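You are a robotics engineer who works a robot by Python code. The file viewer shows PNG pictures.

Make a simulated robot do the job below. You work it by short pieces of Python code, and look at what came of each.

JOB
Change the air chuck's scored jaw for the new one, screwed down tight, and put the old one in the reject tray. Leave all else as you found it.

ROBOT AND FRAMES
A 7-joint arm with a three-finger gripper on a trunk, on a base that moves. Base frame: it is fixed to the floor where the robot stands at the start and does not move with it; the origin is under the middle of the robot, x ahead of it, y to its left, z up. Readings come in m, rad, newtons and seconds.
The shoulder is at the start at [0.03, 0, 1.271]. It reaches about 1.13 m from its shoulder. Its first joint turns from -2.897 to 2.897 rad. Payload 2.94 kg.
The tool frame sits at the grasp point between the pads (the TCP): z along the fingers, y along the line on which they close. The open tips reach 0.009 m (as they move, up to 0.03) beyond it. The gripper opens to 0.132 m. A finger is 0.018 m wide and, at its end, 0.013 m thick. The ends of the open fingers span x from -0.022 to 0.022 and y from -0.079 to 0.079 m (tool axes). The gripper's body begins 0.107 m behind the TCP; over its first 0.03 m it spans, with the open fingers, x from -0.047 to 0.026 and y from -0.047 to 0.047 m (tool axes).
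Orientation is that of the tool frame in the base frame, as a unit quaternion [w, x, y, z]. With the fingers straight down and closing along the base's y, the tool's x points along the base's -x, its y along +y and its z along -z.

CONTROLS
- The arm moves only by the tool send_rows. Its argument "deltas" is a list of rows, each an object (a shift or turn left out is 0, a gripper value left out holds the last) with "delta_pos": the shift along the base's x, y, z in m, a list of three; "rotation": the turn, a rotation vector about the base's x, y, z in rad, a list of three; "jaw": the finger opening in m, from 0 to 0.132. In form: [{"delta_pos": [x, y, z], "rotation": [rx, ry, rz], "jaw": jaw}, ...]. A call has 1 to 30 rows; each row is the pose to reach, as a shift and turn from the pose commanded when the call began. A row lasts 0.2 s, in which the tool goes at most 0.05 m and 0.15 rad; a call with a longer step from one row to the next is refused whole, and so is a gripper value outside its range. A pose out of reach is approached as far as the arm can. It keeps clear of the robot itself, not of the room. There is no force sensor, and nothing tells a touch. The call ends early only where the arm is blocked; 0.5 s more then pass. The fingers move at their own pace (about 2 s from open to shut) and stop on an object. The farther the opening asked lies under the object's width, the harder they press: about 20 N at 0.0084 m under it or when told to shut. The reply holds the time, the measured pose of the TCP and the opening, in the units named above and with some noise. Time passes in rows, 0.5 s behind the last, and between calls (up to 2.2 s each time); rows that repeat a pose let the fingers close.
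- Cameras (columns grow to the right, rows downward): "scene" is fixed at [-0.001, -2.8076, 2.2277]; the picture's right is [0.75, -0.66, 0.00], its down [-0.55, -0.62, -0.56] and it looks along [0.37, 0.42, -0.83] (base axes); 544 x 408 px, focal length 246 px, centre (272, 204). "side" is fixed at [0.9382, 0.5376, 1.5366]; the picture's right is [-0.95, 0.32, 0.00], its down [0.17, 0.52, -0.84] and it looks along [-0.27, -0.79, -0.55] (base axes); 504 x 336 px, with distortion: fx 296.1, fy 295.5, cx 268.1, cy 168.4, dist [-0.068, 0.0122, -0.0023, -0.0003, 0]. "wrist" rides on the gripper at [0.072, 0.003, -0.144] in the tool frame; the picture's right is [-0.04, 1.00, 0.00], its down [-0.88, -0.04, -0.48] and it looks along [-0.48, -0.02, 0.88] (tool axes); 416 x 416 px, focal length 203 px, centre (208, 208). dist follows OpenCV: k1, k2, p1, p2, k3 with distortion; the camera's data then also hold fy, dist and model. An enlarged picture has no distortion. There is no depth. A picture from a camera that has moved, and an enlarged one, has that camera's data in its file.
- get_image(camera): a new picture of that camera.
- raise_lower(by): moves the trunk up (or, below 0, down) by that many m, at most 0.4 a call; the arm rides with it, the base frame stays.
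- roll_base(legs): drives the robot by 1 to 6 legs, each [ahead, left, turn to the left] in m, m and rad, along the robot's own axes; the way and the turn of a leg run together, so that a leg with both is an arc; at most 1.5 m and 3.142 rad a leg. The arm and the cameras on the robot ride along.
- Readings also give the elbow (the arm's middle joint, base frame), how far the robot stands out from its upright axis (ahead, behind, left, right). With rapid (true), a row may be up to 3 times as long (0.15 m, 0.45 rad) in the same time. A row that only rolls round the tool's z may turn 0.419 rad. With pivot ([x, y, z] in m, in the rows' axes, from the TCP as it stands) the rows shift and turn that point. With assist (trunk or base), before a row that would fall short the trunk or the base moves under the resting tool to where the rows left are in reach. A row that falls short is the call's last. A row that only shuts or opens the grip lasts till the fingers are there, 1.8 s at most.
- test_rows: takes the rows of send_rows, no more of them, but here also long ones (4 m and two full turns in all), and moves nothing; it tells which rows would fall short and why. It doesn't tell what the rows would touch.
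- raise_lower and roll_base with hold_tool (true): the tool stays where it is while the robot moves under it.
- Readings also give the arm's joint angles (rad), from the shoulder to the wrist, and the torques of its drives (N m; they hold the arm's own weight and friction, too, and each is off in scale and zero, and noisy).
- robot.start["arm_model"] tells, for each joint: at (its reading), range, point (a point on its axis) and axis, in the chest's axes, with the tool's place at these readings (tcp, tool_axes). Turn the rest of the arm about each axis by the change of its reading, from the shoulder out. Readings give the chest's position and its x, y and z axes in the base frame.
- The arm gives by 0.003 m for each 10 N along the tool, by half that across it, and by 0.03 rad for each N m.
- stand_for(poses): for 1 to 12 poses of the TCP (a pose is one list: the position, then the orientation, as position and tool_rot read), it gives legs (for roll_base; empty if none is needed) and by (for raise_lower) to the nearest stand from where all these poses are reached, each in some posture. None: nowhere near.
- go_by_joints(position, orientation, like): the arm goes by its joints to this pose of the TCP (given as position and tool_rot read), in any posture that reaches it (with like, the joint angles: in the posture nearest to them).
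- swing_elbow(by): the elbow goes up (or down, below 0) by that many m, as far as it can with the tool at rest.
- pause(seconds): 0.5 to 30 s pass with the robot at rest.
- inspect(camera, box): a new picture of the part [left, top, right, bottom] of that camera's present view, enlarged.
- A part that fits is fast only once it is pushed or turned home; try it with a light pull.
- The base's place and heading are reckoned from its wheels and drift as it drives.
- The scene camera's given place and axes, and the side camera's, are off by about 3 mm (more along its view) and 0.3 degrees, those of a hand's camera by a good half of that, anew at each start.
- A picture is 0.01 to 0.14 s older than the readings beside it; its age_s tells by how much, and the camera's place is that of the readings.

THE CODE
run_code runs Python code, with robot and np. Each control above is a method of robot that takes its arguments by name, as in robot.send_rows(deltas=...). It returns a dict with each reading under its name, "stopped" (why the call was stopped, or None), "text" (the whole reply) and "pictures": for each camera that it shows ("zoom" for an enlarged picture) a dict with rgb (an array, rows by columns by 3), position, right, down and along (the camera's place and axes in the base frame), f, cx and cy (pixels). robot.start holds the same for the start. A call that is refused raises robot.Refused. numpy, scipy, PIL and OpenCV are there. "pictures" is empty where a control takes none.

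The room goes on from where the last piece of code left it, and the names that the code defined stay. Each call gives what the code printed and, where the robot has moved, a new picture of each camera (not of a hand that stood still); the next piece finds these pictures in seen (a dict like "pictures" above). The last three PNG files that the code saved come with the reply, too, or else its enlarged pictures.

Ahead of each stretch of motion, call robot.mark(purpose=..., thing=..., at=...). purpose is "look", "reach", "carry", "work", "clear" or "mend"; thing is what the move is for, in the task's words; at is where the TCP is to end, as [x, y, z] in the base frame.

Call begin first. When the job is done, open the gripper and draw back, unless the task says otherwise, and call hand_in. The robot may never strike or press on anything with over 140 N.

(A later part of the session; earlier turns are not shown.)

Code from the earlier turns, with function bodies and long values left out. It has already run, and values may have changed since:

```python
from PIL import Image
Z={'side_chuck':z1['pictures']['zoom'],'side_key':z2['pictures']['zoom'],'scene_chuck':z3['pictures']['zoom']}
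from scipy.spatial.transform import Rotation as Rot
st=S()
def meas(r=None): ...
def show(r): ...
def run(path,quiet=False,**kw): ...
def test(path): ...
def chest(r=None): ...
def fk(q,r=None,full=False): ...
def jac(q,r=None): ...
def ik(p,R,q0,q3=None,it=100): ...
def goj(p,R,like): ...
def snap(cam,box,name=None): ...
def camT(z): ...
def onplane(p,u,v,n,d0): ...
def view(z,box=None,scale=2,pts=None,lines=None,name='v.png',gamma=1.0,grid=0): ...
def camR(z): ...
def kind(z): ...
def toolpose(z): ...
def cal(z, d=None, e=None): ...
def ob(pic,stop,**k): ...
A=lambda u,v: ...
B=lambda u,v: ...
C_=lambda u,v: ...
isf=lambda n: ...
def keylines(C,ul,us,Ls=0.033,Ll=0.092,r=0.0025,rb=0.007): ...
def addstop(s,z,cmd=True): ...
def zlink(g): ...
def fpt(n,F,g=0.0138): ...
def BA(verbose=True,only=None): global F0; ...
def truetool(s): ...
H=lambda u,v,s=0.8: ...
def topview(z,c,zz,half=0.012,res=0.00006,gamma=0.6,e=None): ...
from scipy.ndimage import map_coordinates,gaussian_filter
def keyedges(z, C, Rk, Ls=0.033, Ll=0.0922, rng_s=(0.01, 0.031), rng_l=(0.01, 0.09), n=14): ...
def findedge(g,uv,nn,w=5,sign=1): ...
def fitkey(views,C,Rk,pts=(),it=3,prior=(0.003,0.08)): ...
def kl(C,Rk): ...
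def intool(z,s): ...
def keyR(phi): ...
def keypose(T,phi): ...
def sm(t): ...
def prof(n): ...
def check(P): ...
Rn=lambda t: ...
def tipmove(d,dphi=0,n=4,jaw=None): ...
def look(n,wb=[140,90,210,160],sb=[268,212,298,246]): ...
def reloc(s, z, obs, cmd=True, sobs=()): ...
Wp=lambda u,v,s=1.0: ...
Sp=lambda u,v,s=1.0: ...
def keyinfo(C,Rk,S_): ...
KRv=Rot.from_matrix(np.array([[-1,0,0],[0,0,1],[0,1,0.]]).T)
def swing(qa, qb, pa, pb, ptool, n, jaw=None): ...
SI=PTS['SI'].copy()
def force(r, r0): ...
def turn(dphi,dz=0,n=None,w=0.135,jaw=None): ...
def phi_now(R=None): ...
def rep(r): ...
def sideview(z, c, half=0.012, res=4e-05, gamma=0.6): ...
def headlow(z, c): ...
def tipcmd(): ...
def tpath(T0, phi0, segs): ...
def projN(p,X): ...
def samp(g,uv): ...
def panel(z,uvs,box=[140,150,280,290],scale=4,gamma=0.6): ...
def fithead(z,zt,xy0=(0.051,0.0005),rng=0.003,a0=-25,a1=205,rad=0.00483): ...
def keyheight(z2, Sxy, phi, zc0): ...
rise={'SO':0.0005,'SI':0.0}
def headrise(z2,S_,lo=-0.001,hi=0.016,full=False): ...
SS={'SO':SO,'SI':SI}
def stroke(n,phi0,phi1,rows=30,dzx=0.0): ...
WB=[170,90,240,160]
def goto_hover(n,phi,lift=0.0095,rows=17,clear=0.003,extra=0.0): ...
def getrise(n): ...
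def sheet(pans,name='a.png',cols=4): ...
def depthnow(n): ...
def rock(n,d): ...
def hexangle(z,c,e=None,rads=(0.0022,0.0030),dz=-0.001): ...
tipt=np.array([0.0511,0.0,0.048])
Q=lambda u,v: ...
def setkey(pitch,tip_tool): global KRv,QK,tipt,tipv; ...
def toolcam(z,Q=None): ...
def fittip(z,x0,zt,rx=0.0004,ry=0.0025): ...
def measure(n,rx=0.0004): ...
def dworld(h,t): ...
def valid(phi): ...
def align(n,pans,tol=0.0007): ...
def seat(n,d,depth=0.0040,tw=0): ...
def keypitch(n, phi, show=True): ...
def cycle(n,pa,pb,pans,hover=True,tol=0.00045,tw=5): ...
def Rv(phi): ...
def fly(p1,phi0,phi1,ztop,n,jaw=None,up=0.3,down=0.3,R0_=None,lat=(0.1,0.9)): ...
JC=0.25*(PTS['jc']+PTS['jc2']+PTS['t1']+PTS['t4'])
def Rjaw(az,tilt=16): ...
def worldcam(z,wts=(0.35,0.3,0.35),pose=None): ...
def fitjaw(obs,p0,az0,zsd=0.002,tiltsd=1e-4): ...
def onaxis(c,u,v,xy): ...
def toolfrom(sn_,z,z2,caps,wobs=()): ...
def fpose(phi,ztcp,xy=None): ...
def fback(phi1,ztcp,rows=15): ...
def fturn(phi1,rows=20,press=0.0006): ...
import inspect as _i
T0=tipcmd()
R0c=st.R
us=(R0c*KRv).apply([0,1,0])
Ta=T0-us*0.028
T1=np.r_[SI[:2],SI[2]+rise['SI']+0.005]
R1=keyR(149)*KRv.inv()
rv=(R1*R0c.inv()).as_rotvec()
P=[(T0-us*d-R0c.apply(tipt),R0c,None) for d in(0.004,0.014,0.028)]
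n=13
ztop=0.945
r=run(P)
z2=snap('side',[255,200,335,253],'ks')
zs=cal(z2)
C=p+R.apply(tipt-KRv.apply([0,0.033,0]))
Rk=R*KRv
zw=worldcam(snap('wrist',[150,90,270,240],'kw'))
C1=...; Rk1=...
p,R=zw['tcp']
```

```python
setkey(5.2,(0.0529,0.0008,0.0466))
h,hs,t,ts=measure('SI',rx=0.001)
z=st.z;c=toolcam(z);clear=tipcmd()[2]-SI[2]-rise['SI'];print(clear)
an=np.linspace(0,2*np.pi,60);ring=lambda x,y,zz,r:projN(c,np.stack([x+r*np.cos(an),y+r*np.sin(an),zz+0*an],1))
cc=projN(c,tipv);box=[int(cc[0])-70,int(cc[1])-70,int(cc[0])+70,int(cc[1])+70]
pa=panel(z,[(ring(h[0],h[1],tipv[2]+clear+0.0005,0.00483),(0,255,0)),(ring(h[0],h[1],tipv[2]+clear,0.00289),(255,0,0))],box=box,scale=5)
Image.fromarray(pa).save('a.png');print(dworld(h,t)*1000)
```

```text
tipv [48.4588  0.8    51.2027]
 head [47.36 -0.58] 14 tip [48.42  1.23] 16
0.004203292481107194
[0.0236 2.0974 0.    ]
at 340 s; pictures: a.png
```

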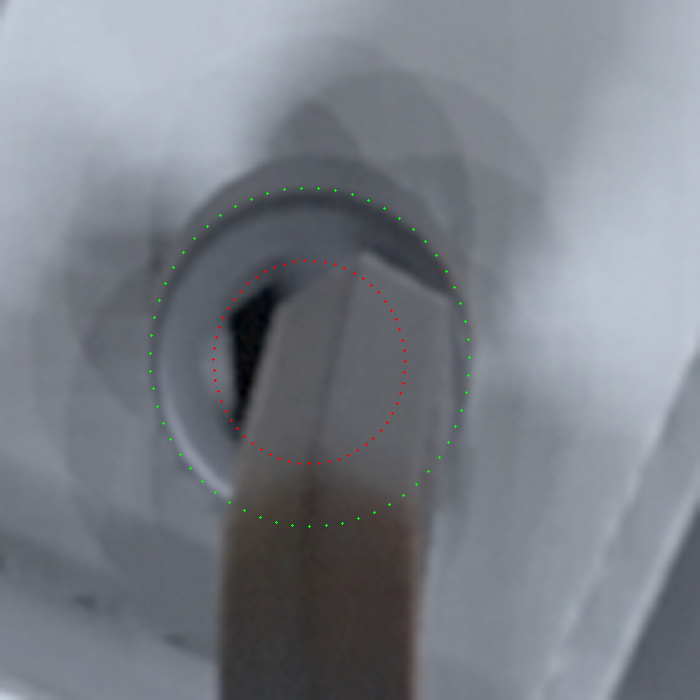

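```python
setkey(5.2,(0.0529,0.0012,0.0466))
robot.mark(purpose='work',thing=st.what,at=list(map(float,st.p+[0,0.002,-0.008])))
pans=[]
d=align('SI',pans);print(d)
if d is not None:
    dep=seat('SI',d,tw=-4)
    z=snap('wrist',WB);h,hs,hu=fithead(z,tipv[2]-0.003,xy0=(st.tipx,0));t,ts,tu=fittip(z,st.tipx,tipv[2]-0.0015);print(h*1000,t*1000)
    pans+=[panel(z,[],box=[int(cc[0])-70,int(cc[1])-70,int(cc[0])+70,int(cc[1])+70],scale=2.5),sideview(st.z2,SI+[0,0,0.004],half=0.014,res=0.00008)]
    keypitch('SI',st.phi)
sheet(pans)
```

```text
tipv [48.4588  1.2    51.2027]
 head [47.36 -0.58] 15 tip [48.39  1.23] 17
 head [47.32  0.62] 17 tip [48.43  1.3 ] 17
 head [49.52  0.98] 15 tip [48.29  1.23] 15
 head [48.32  1.42] 15 tip [48.26  1.23] 12
[-0.     -0.0002 -0.    ]
phi cmd 145.0 meas 144.9 defl tool mm [ 0.7  1.3 -1.3] rot [-2. -1.  1.] gap 0.0048 tau [-0.49, -30.79, -22.21, -10.79, 0.07, 0.11, -0.17]
 depth 4.7 (side -0.2, score 40)
[47.3988  0.66  ] [48.1888  0.83  ]
 key: depth 4.07 droop 0.0 along 0.03 tip z - cmd tip z -0.07
at 344 s; pictures: scene, wrist, side, b.png, a.png
```

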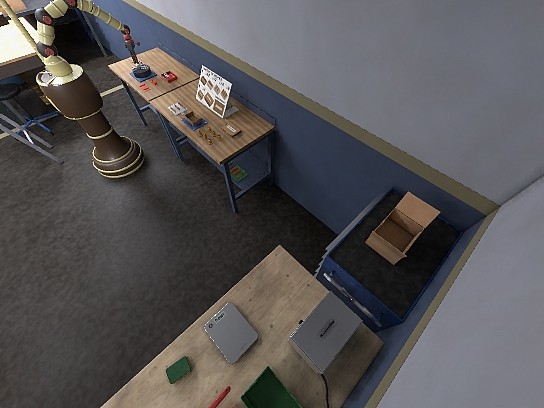

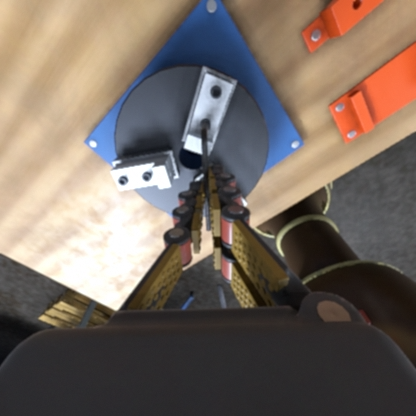

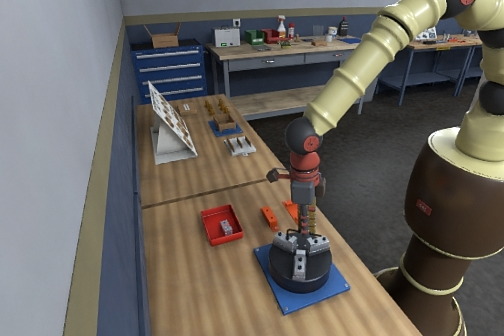

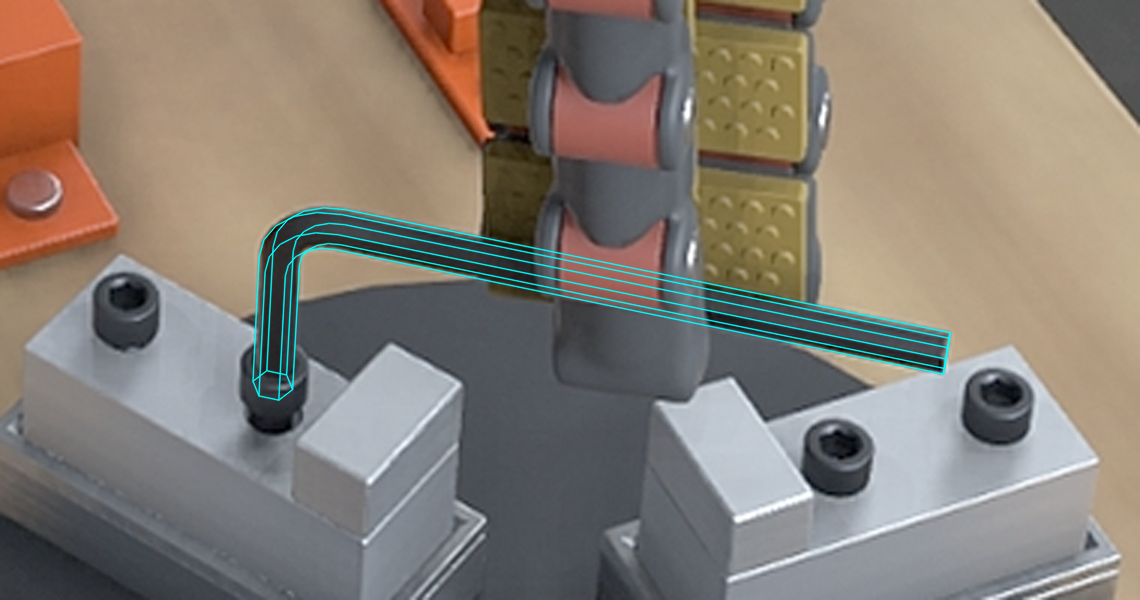

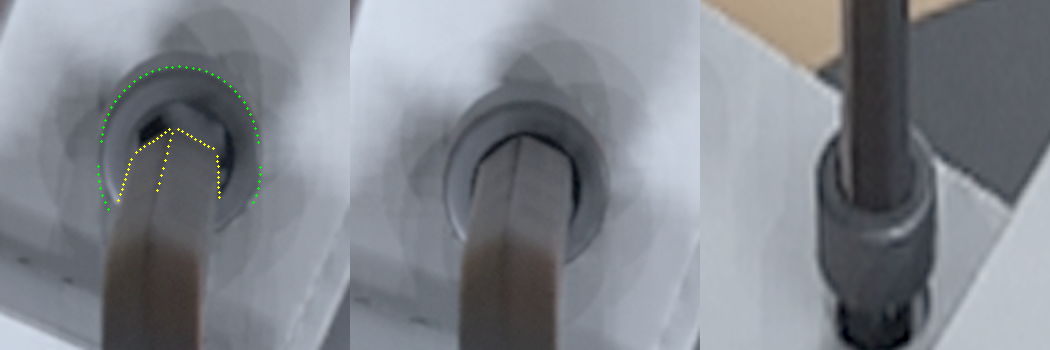

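```python
r=stroke('SI',st.phi,-152)
new=getrise('SI');pans=[sideview(st.z2,SI+[0,0,0.002],half=0.014,res=0.00008)]
z=snap('wrist',WB);pans.append(panel(z,[],box=[int(cc[0])-70,int(cc[1])-70,int(cc[0])+70,int(cc[1])+70],scale=2.5))
sheet(pans);print(depthnow('SI'))
```

```text
phi cmd -152.0 meas -152.0 defl tool mm [-0.9  1.6 -1.7] rot [-1. -4. -1.] gap 0.0048 tau [-0.65, -31.13, -22.83, -11.48, -0.2, -0.52, -0.12]
 rise 2.90 (side 0.0 score 52)
 depth 4.9 (side 0.0, score 37)
0.004924999999999957
at 350 s; pictures: scene, wrist, side, a.png
```

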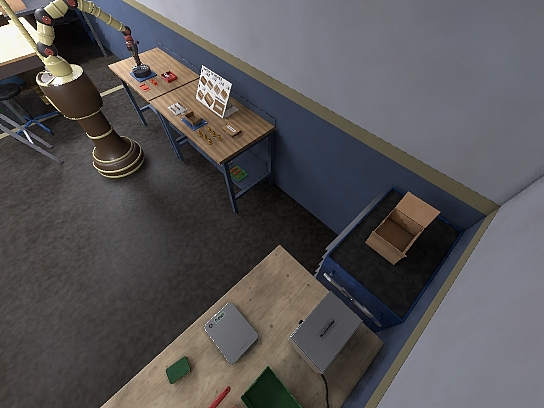

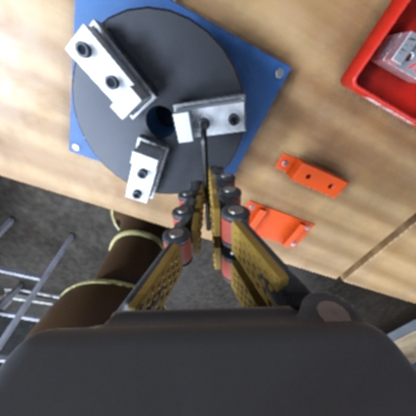

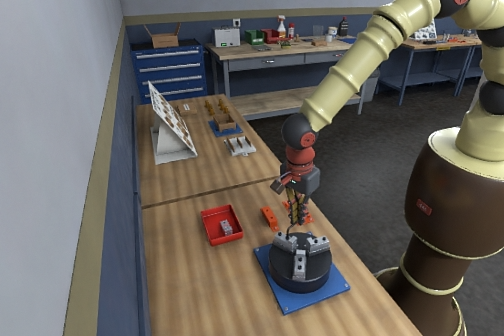

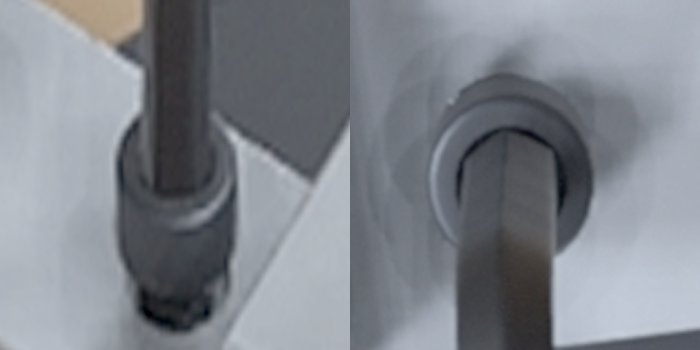

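```python
rise['SI']=new;print(st.off[('SI',149)]*1000)
pans=[]
ok=cycle('SI',149,-152,pans,tw=4);print(ok,rise);sheet(pans)
```

```text
[-0.23    1.0249]
 head [48.84  1.66] 14 tip [48.86  0.33] 12
 head [47.68  0.14] 14 tip [48.98  0.36] 14
 head [48.04  0.26] 14 tip [48.98  0.49] 13
 head [49.    0.22] 12 tip [48.86  0.43] 12
phi cmd 145.0 meas 145.0 defl tool mm [ 2.   0.1 -0.2] rot [-3.  8. -1.] gap 0.0048 tau [-2.51, -30.87, -22.14, -9.59, 0.48, 1.22, -0.16]
 depth 4.2 (side 0.2, score 40)
phi cmd -152.0 meas -152.2 defl tool mm [-1.4  0.9 -0.1] rot [-4. -1.  4.] gap 0.0048 tau [-1.94, -30.99, -23.44, -12.08, 0.12, -0.58, -0.12]
 rise 2.14 (side 0.1 score 55)
True {'SO': 0.0007, 'SI': np.float64(0.0021399999999999926)}
at 365 s; pictures: scene, wrist, side, a.png
```

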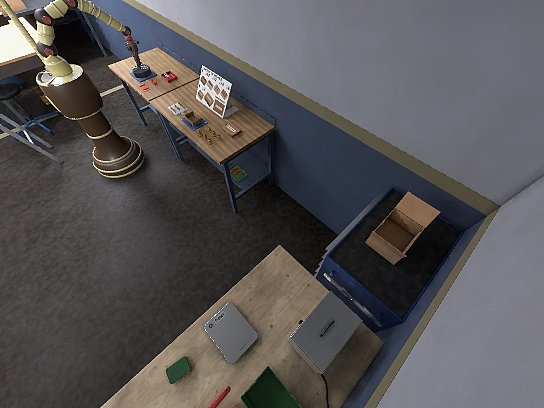

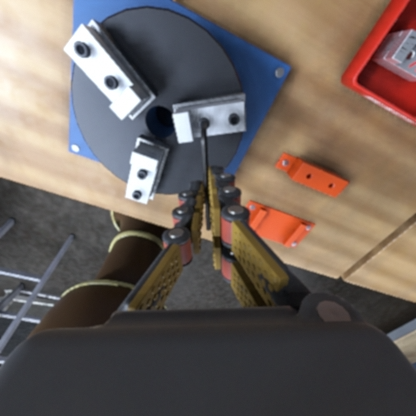

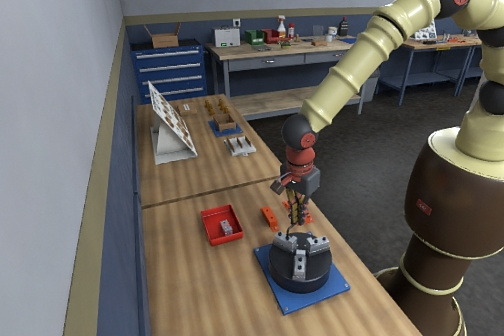

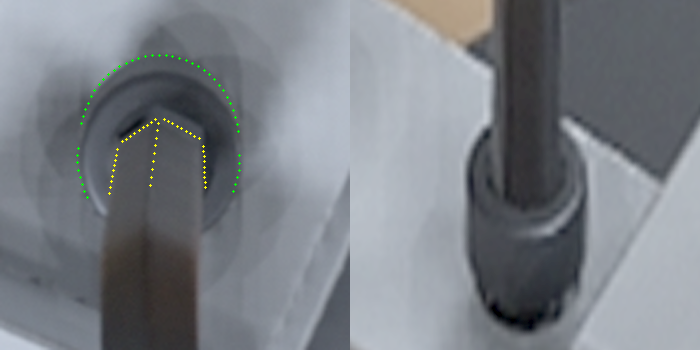

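```python
setkey(5.2,(0.0533,0.0004,0.0466))
HO=np.array([-0.00016,0.0004]);st.off[('SI',149)]=HO.copy()
pans=[]
ok=cycle('SI',149,-152,pans,tw=4);print(ok,rise);sheet(pans)
```

```text
tipv [48.8572  0.4    51.2389]
 head [48.2  -0.38] 15 tip [49.19  0.4 ] 17
 head [48.04 -0.54] 14 tip [49.26  0.3 ] 18
 head [49.64  0.38] 12 tip [49.12  0.36] 12
phi cmd 145.0 meas 144.9 defl tool mm [ 0.9 -0.4 -0.6] rot [-4.  4.  1.] gap 0.0048 tau [-1.76, -32.27, -22.47, -10.11, 0.41, 0.58, -0.08]
 depth 4.1 (side 0.2, score 40)
phi cmd -152.0 meas -152.1 defl tool mm [ 0.6  0.7 -0.5] rot [ 5. -3.  1.] gap 0.0048 tau [0.12, -31.51, -23.01, -10.54, -0.25, 0.5, -0.14]
 rise 1.38 (side 0.1 score 56)
True {'SO': 0.0007, 'SI': np.float64(0.001379999999999988)}
at 379 s; pictures: scene, wrist, side, a.png
```

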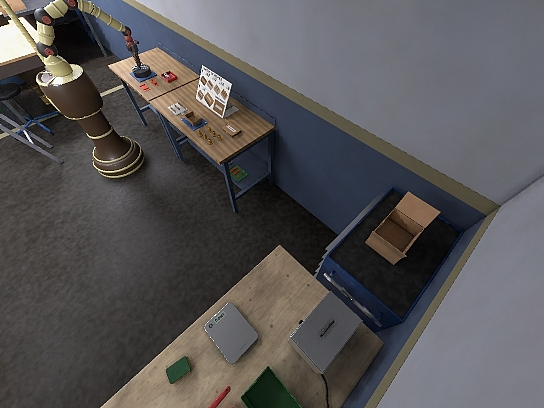

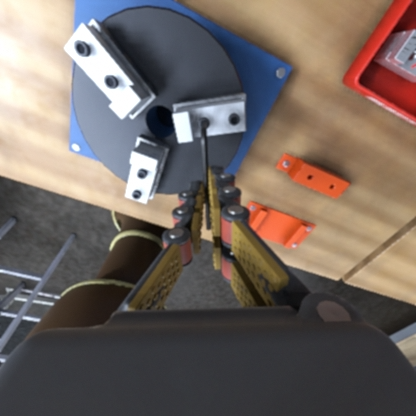

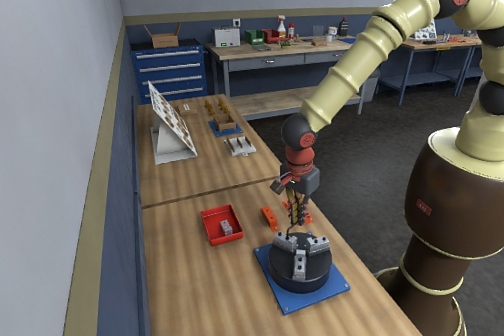

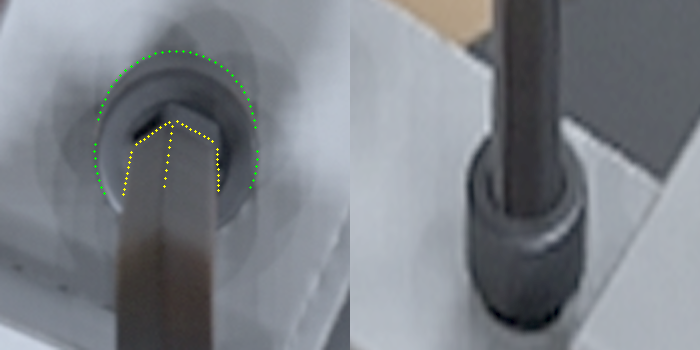

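```python
setkey(5.2,(0.0535,0.0004,0.0466))
HO=np.array([-0.0003,0.0009]);st.off[('SI',149)]=HO.copy()
pans=[]
ok=cycle('SI',149,-152,pans,tw=4);print(ok,rise);sheet(pans)
```

```text
tipv [49.0563  0.4    51.2571]
 head [49.16 -0.42] 15 tip [49.43  0.07] 15
phi cmd 145.0 meas 144.8 defl tool mm [-0.2  0.6 -2.2] rot [0. 5. 3.] gap 0.0048 tau [0.72, -29.97, -22.48, -11.86, -0.23, -0.25, -0.18]
 depth 2.0 (side 0.1, score 40)
phi cmd 137.0 meas 137.1 defl tool mm [-1.3 -1.1 -1.3] rot [-2. -1. -2.] gap 0.0048 tau [0.67, -30.56, -21.98, -10.95, -0.26, -0.85, -0.17]
 depth 1.7 (side 0.3, score 38)
not seated [49.8363  0.5   ] [49.5763  0.57  ]
False {'SO': 0.0007, 'SI': np.float64(0.001379999999999988)}
at 386 s; pictures: scene, wrist, side, a.png
```

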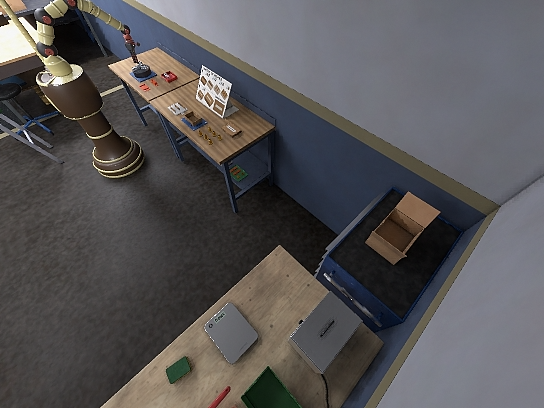

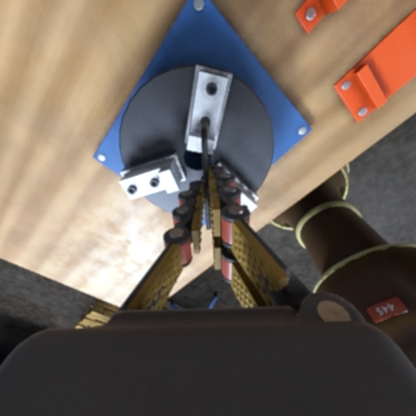

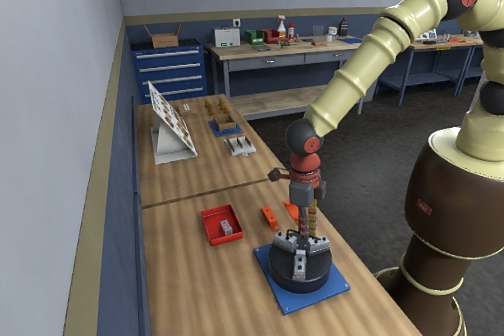

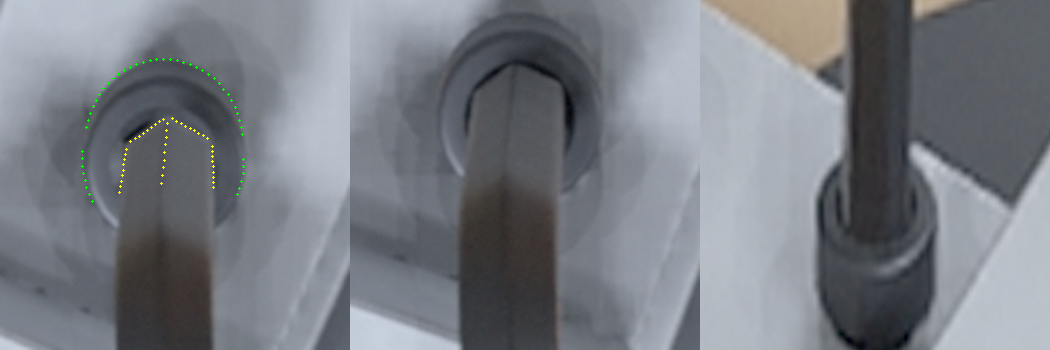

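```python
x=keypitch('SI',st.phi);getrise('SI')
z=snap('wrist',WB);pa=panel(z,[],box=[int(cc[0])-70,int(cc[1])-70,int(cc[0])+70,int(cc[1])+70],scale=5)
Image.fromarray(np.hstack([pa,sideview(st.z2,SI+[0,0,0.004],half=0.014,res=0.00004)[:700,:700]])).save('a.png')
print(tipcmd(),SI[2]+rise['SI'])
```

```text
key: depth 1.38 droop 0.4 along 0.38 tip z - cmd tip z 2.62
 rise 1.38 (side 0.1 score 57)
[0.698  0.0032 0.9214] 0.9253653161992681
at 386 s; pictures: b.png, a.png
```

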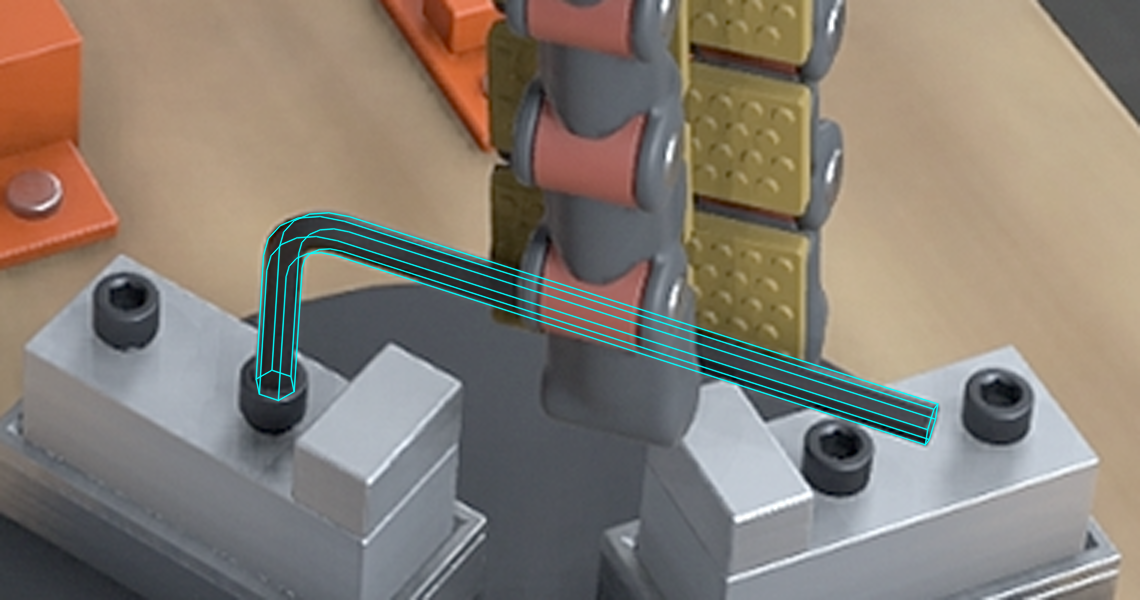

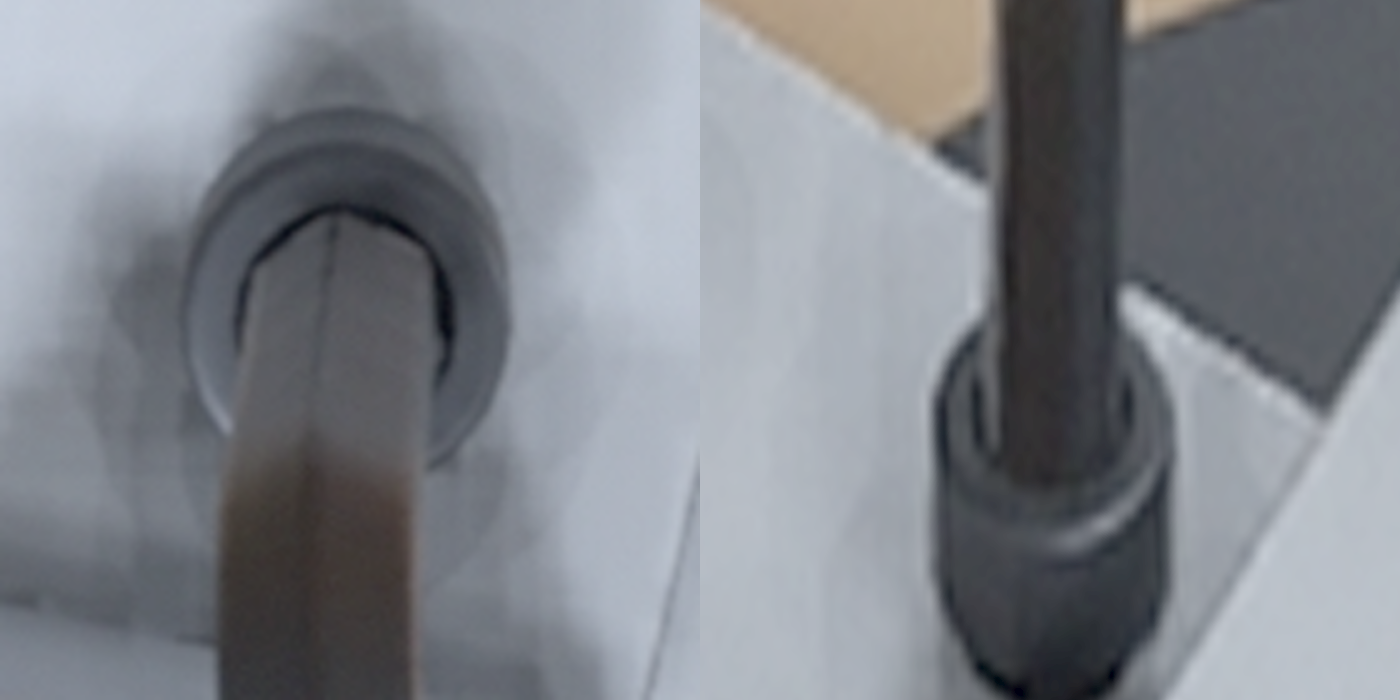

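```python
robot.mark(purpose='mend',thing='hex key in the inner screw',at=list(map(float,st.p)))
dep=rock('SI',18)
x=keypitch('SI',st.phi)
```

```text
phi cmd 155.0 meas 154.8 defl tool mm [-0.5 -0.1  0.2] rot [-2. -1.  4.] gap 0.0048 tau [0.33, -31.35, -22.89, -11.26, -0.44, -0.32, -0.05]
 depth 3.9 (side 0.3, score 40)
 key: depth 2.91 droop 1.9 along -0.11 tip z - cmd tip z 1.09
at 387 s; pictures: scene, wrist, side, b.png
```

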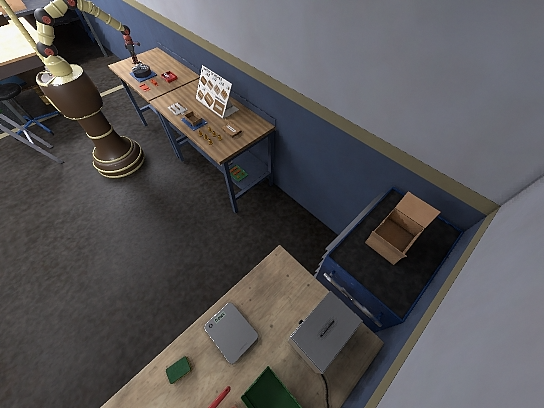

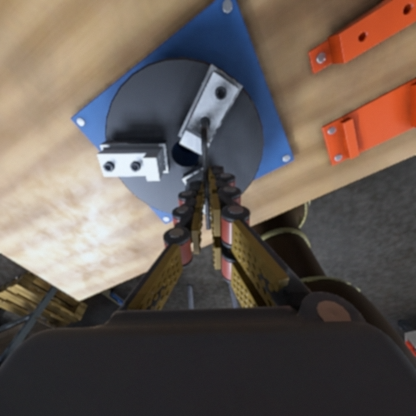

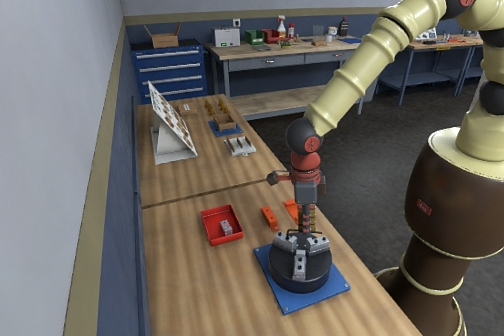

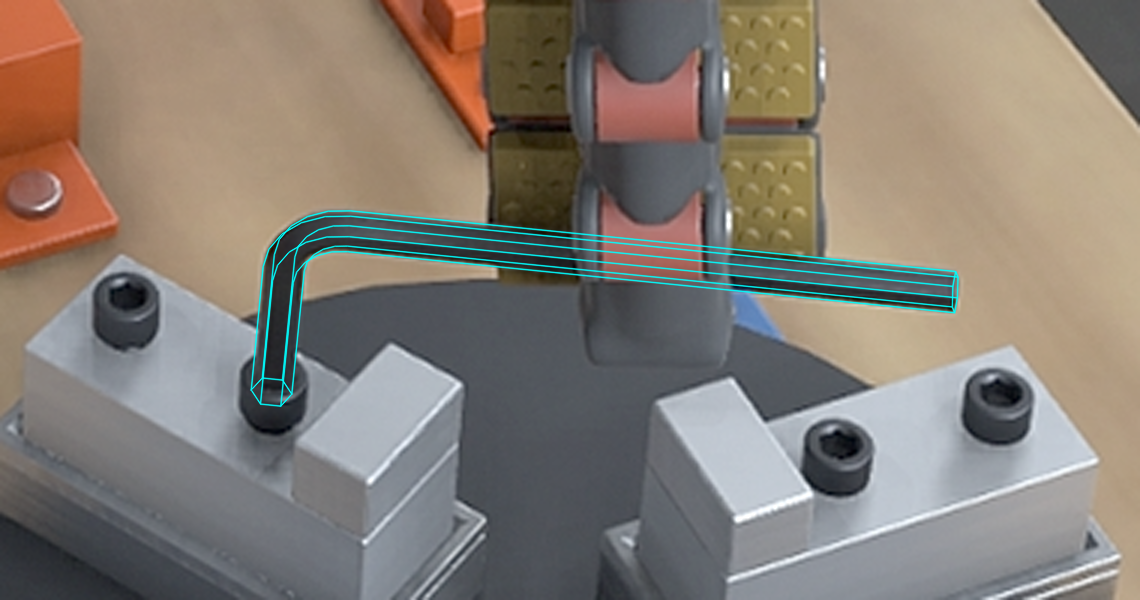

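```python
setkey(7.0,(0.0543,0.0004,0.0453))
print(tipcmd(),SI[2]+rise['SI']-tipcmd()[2])
r=stroke('SI',st.phi,-152,dzx=-0.0007)
new=getrise('SI');pans=[sideview(st.z2,SI+[0,0,0.002],half=0.014,res=0.00008)]
z=snap('wrist',WB);pans.append(panel(z,[],box=[int(cc[0])-70,int(cc[1])-70,int(cc[0])+70,int(cc[1])+70],scale=2.5))
rise['SI']=new;sheet(pans);depthnow('SI');x=keypitch('SI',st.phi)
```

```text
tipv [48.3746  0.4    51.5798]
[0.6988 0.0028 0.9226] 0.002777856345957508
phi cmd -152.0 meas -151.8 defl tool mm [0.1 0.3 0.6] rot [-1. -6. -3.] gap 0.0048 tau [-0.69, -32.92, -24.12, -11.73, -0.18, -0.44, -0.04]
 rise 0.74 (side 0.1 score 55)
 depth 4.3 (side 0.1, score 38)
 key: depth 3.86 droop -0.5 along 0.70 tip z - cmd tip z -0.17
at 394 s; pictures: scene, wrist, side, a.png, b.png
```

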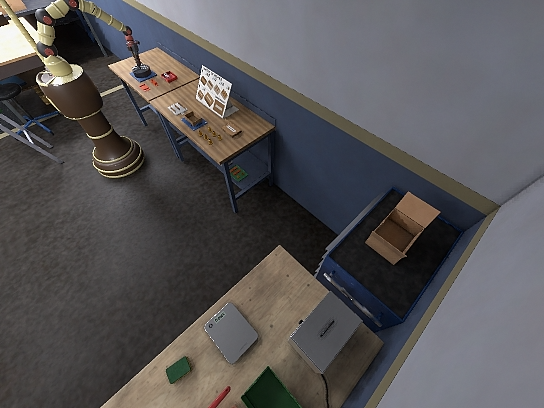

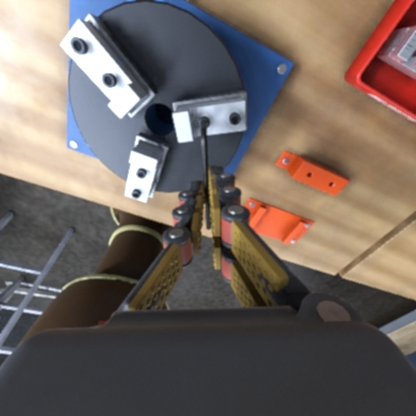

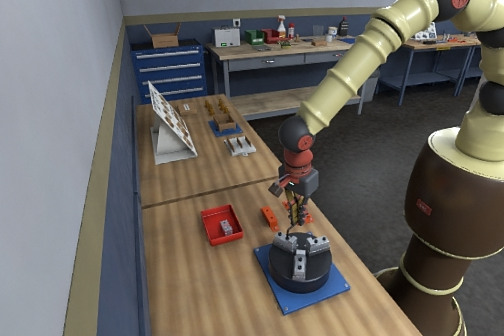

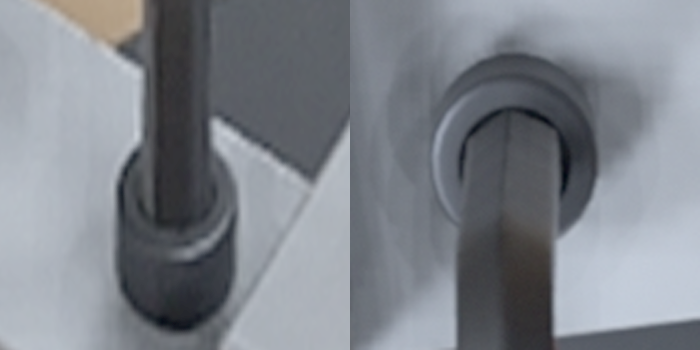

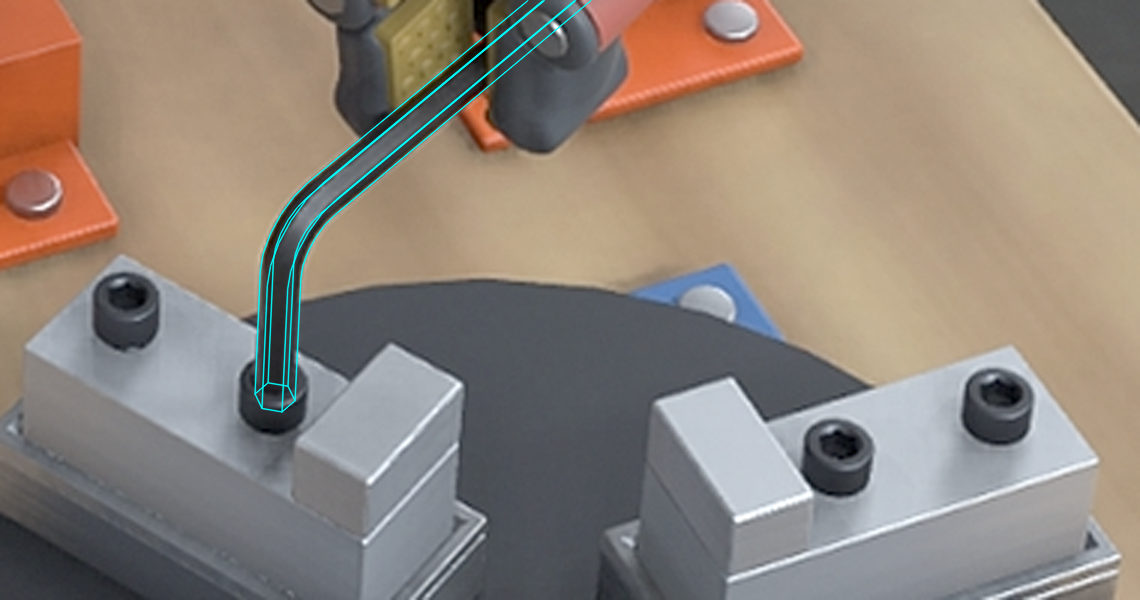

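```python
setkey(6.8,(0.0543,0.0004,0.0455))
rise['SI']=0.0006
st.off[('SI',152)]=HO.copy()
pans=[]
ok=cycle('SI',152,-22,pans,tw=4);print(ok,rise);sheet(pans)
```

```text
tipv [48.5306  0.4    51.6093]
 head [48.47  0.38] 18 tip [48.96  0.37] 15
phi cmd 148.0 meas 147.9 defl tool mm [-0.2  1.3  0.2] rot [-5. -1.  2.] gap 0.0048 tau [-1.3, -32.61, -22.68, -10.72, 0.09, 0.32, -0.12]
 depth 3.8 (side -0.1, score 40)
phi cmd -22.0 meas -22.2 defl tool mm [ 0.  1. -1.] rot [-5. -1.  3.] gap 0.0048 tau [-0.54, -31.98, -21.41, -9.86, -0.23, 0.47, -0.1]
 rise 0.12 (side 0.2 score 57)
True {'SO': 0.0007, 'SI': np.float64(0.00011999999999999858)}
at 406 s; pictures: scene, wrist, side, a.png
```

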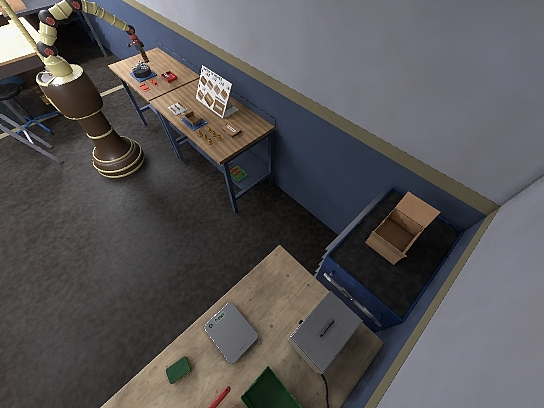

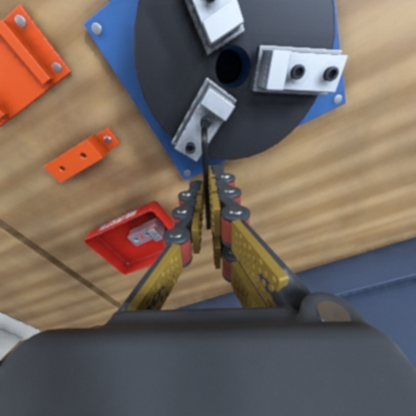

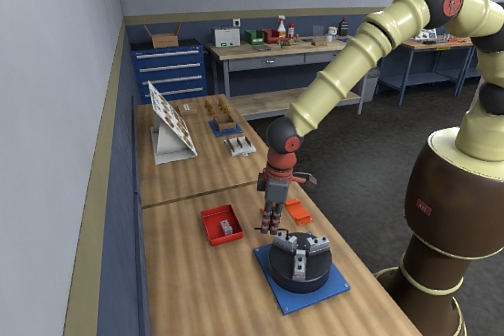

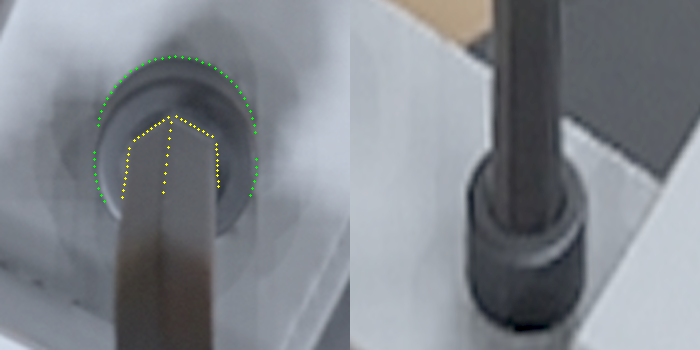

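```python
def load(r):
    p,R=meas(r);d=st.R.inv().apply(p-st.p)*1000;a=st.R.inv().apply((R*st.R.inv()).as_rotvec())*1000
    return d,a,r['finger_gap'],r['joint torques'][6]
def step(n,d,dz=0.0,rows=None):
    T0=tipcmd();dT=np.r_[SS[n][:2]-T0[:2],dz]
    r=run(tpath(T0,st.phi,[(dT,d,rows or max(2,int(np.ceil(abs(d)/7))),0)]),quiet=True);st.phi+=d;rep(r);return r
def loaded(r):
    d,a,g,t7=load(r);return r['stopped'] or abs(d[1])>2.6 or abs(a[2])>9 or abs(a[0])>14 or g>0.0052 or abs(t7+0.12)>0.22
robot.mark(purpose='work',thing="new jaw's inner screw (tighten)",at=list(map(float,tpath(tipcmd(),st.phi,[([0,0,0],-80,1,0)])[-1][0])))
for d in(-26,-14,-14,-14,-14):
    r=step('SI',d,dz=-0.00003)
    if loaded(r):break
getrise('SI')
z=snap('wrist',[150,90,270,240],'kw');view(z,scale=2,name='a.png',gamma=0.65,grid=50);
```

```text
phi cmd -48.0 meas -48.4 defl tool mm [-0.8 -1.3  0.2] rot [-5.  3.  7.] gap 0.0048 tau [-1.39, -31.79, -22.56, -10.49, -0.09, 0.2, -0.21]
phi cmd -62.0 meas -62.0 defl tool mm [ 0.2  0.1 -0.4] rot [ 0.  6. -1.] gap 0.0048 tau [0.26, -32.11, -22.86, -11.34, -0.61, -0.32, -0.2]
phi cmd -76.0 meas -76.2 defl tool mm [-0.3  0.6  0.5] rot [-1.  0.  3.] gap 0.0048 tau [-0.34, -32.52, -23.54, -11.43, -0.28, 0.01, -0.11]
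phi cmd -90.0 meas -90.0 defl tool mm [-0.3  0.4 -1.1] rot [-3. -3.  0.] gap 0.0048 tau [-0.43, -32.31, -23.34, -11.08, -0.5, 0.34, -0.08]
phi cmd -104.0 meas -104.1 defl tool mm [-0.4 -0.5 -0.1] rot [-0. -1.  1.] gap 0.0048 tau [0.35, -33.13, -23.21, -10.91, -0.48, 0.44, -0.13]
 rise 0.12 (side 0.1 score 56)
at 411 s; pictures: scene, wrist, side, a.png
```

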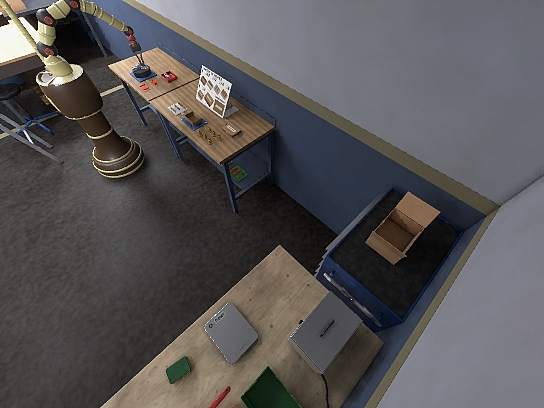

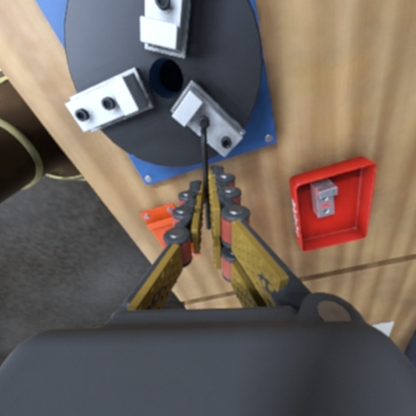

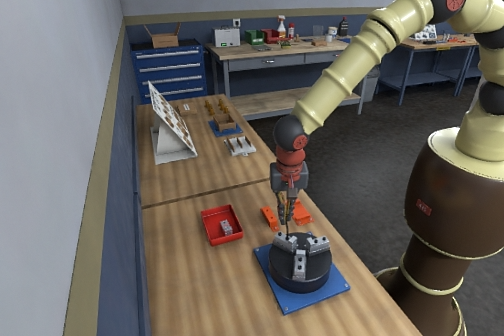

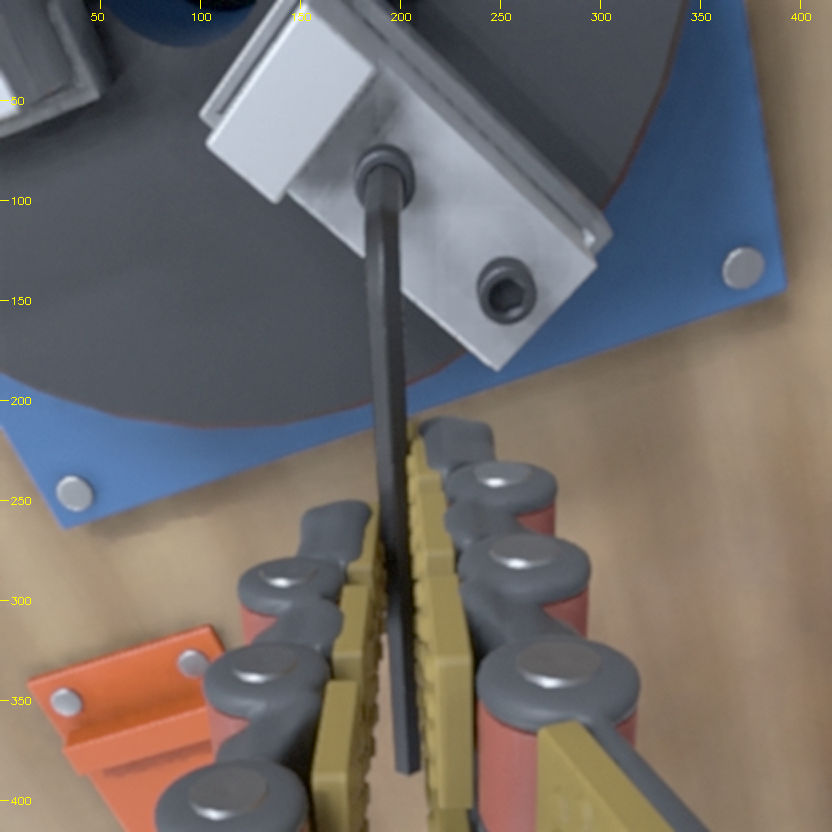

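```python
robot.mark(purpose='work',thing="new jaw's inner screw (tighten)",at=list(map(float,tpath(tipcmd(),st.phi,[([0,0,0],-56,1,0)])[-1][0])))
for d in(-14,-14,-14,-14):
    r=step('SI',d,dz=0)
    if loaded(r):break
getrise('SI');depthnow('SI')
z=snap('wrist',[150,90,270,240],'kw');view(z,scale=2,name='a.png',gamma=0.65,grid=50);
```

```text
phi cmd -118.0 meas -117.8 defl tool mm [-1.3  1.2 -0.3] rot [ 0. -2. -4.] gap 0.0048 tau [0.36, -32.47, -23.02, -10.61, -0.26, 0.66, -0.08]
phi cmd -132.0 meas -131.8 defl tool mm [-1.1  0.9 -0.2] rot [-4. -6. -4.] gap 0.0048 tau [0.23, -32.05, -22.48, -10.07, -0.17, 0.81, -0.07]
phi cmd -146.0 meas -146.0 defl tool mm [0.3 1.3 0.2] rot [-1. -1.  0.] gap 0.0048 tau [-0.47, -31.26, -23.36, -11.63, 0.12, -0.12, 0.06]
phi cmd -160.0 meas -160.0 defl tool mm [ 0.4  0.4 -0.9] rot [ 5. -2.  0.] gap 0.0048 tau [-1.32, -31.65, -22.58, -11.1, 0.41, -0.54, 0.08]
 rise 0.16 (side 0.1 score 56)
 depth 3.6 (side -0.0, score 39)
at 414 s; pictures: scene, wrist, side, a.png
```

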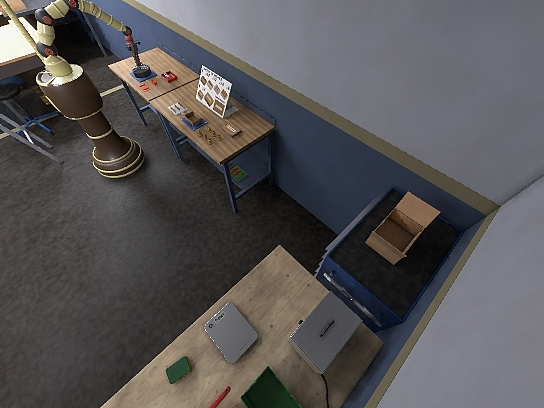

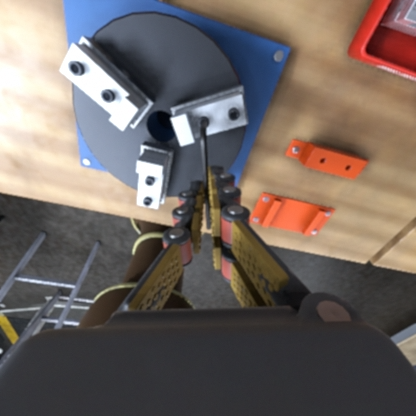

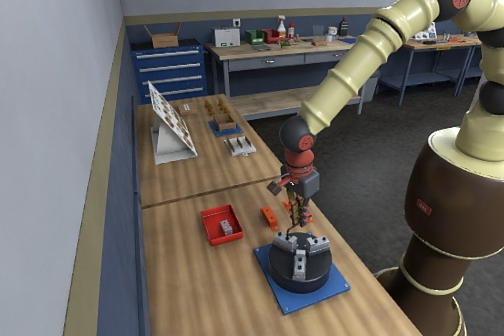

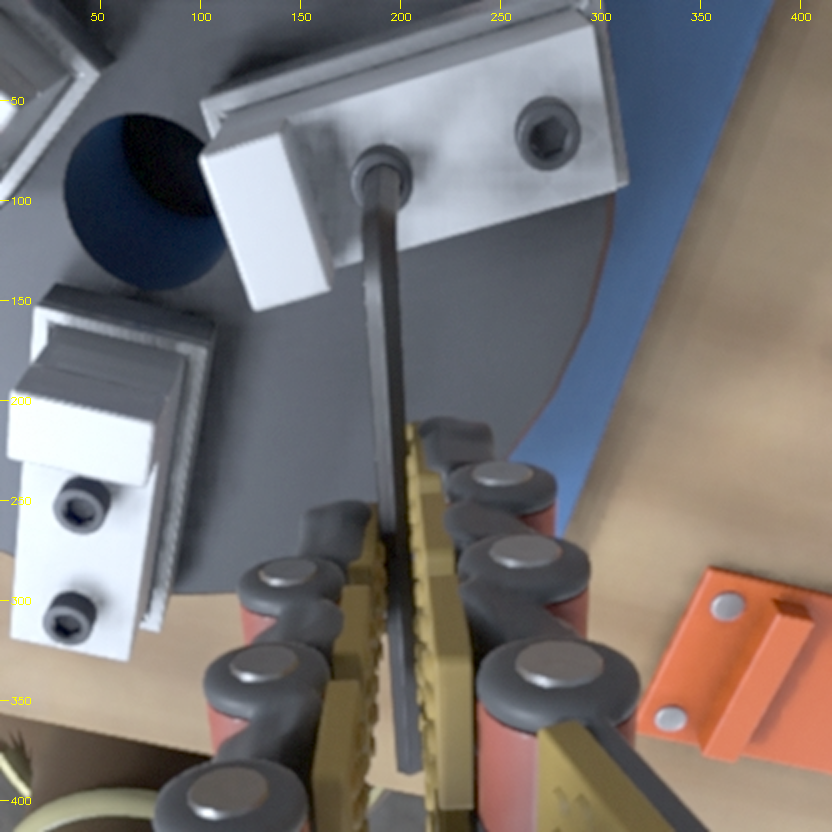

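```python
rise['SI']=0.0001
def hover2(n,phi,unload=4,rows=9,lift=0.0095,clear=0.003,off=(0,0)):
    T0=tipcmd();zt=SS[n][2]+rise[n]+clear
    T1=np.r_[SS[n][:2]+np.array(off),zt];top=max(T0[2]+lift,zt+0.002)
    P=tpath(T0,st.phi,[([0,0,0],unload,1,0),([0,0,0],0,1,0),([0,0,top-T0[2]],0,2,0),([0,0,0],0,1,0),(np.r_[T1[:2]-T0[:2],0],phi-st.phi-unload,rows,1),([0,0,zt-top],0,2,0)])
    robot.mark(purpose='work',thing=st.what,at=list(map(float,P[-1][0])))
    r=run(P,quiet=True,rapid=True);st.phi=phi;return r
st.what="new jaw's inner screw (tighten)"
r=hover2('SI',-36);rep(r)
h,hs,t,ts=measure('SI',rx=0.001);Image.fromarray(st.pan).resize((700,700),Image.LANCZOS).save('a.png');print(dworld(h,t)*1000)
```

```text
phi cmd -36.0 meas -35.8 defl tool mm [-0.2  0.8  0.6] rot [-1. -1. -3.] gap 0.0048 tau [-0.86, -34.52, -24.08, -11.75, -0.31, -0.46, -0.05]
 head [48.71  0.66] 26 tip [48.89 -0.1 ] 18
[ 0.5923  0.5091 -0.    ]
at 417 s; pictures: scene, wrist, side, a.png
```

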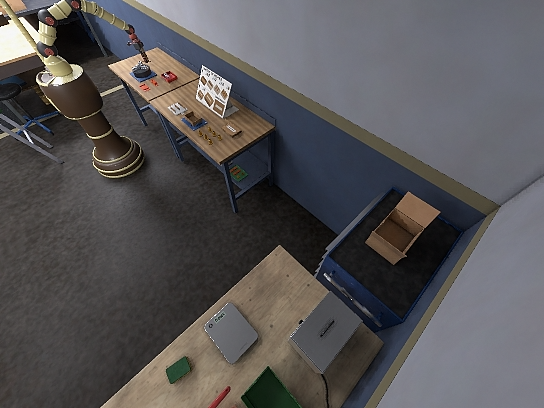

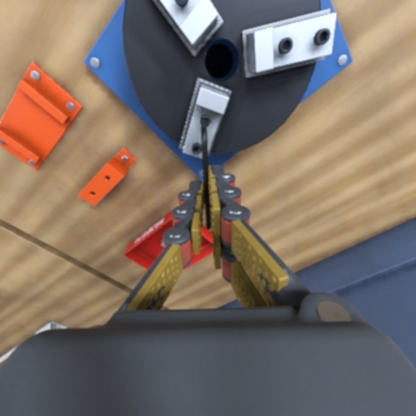

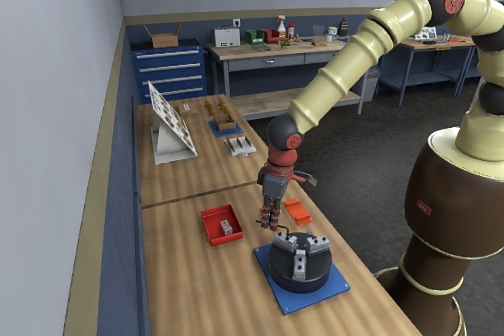

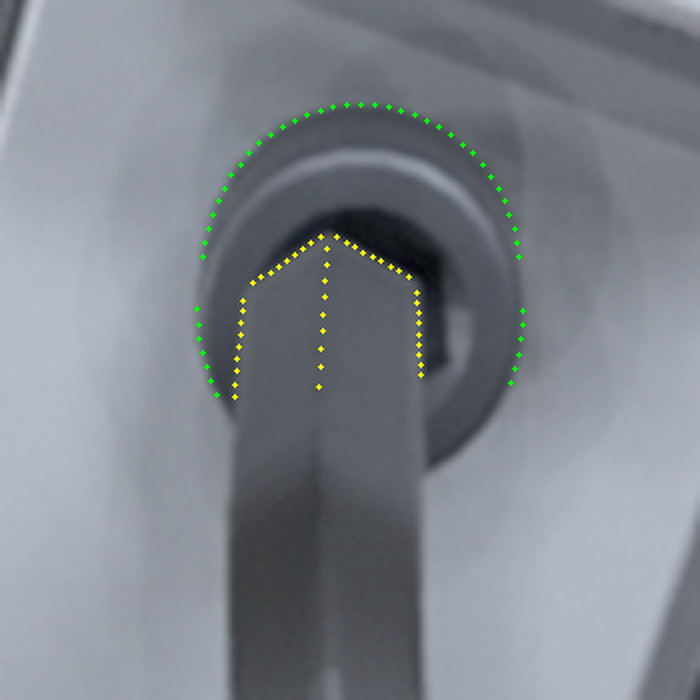

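```python
setkey(6.8,(0.0545,0.0001,0.0455))
def keyyaw():
    z=snap('wrist',[150,90,270,240],'kw');g=gaussian_filter(z['rgb'].astype(float).max(2),0.8)
    out=[]
    for v in(135,190):
        row=g[v-2:v+3,170:215].mean(0);dd=np.diff(row);out.append(170+(dd.argmin()+dd.argmax())/2+1)
    return z,out
dep=seat('SI',dworld(h,t)*1.4,tw=-4)
z,o=keyyaw();print(o)
if dep>0.0026:
    for d in(-10,-10,-10):
        r=step('SI',d);z,o=keyyaw();print(o)
        dd,a,g,t7=load(r)
        if r['stopped'] or abs(dd[1])>3 or g>0.0053 or t7>0.3:break
view(z,scale=2,name='a.png',gamma=0.65,grid=50);
```

```text
tipv [48.7292  0.1    51.6329]
phi cmd -40.0 meas -39.6 defl tool mm [-0.1  0.5 -0.3] rot [-2. -2. -7.] gap 0.0048 tau [0.19, -33.73, -23.25, -11.22, -0.37, -0.12, 0.04]
 depth 2.5 (side -0.0, score 40)
[np.float64(191.5), np.float64(194.0)]
at 419 s; pictures: scene, wrist, side, a.png
```

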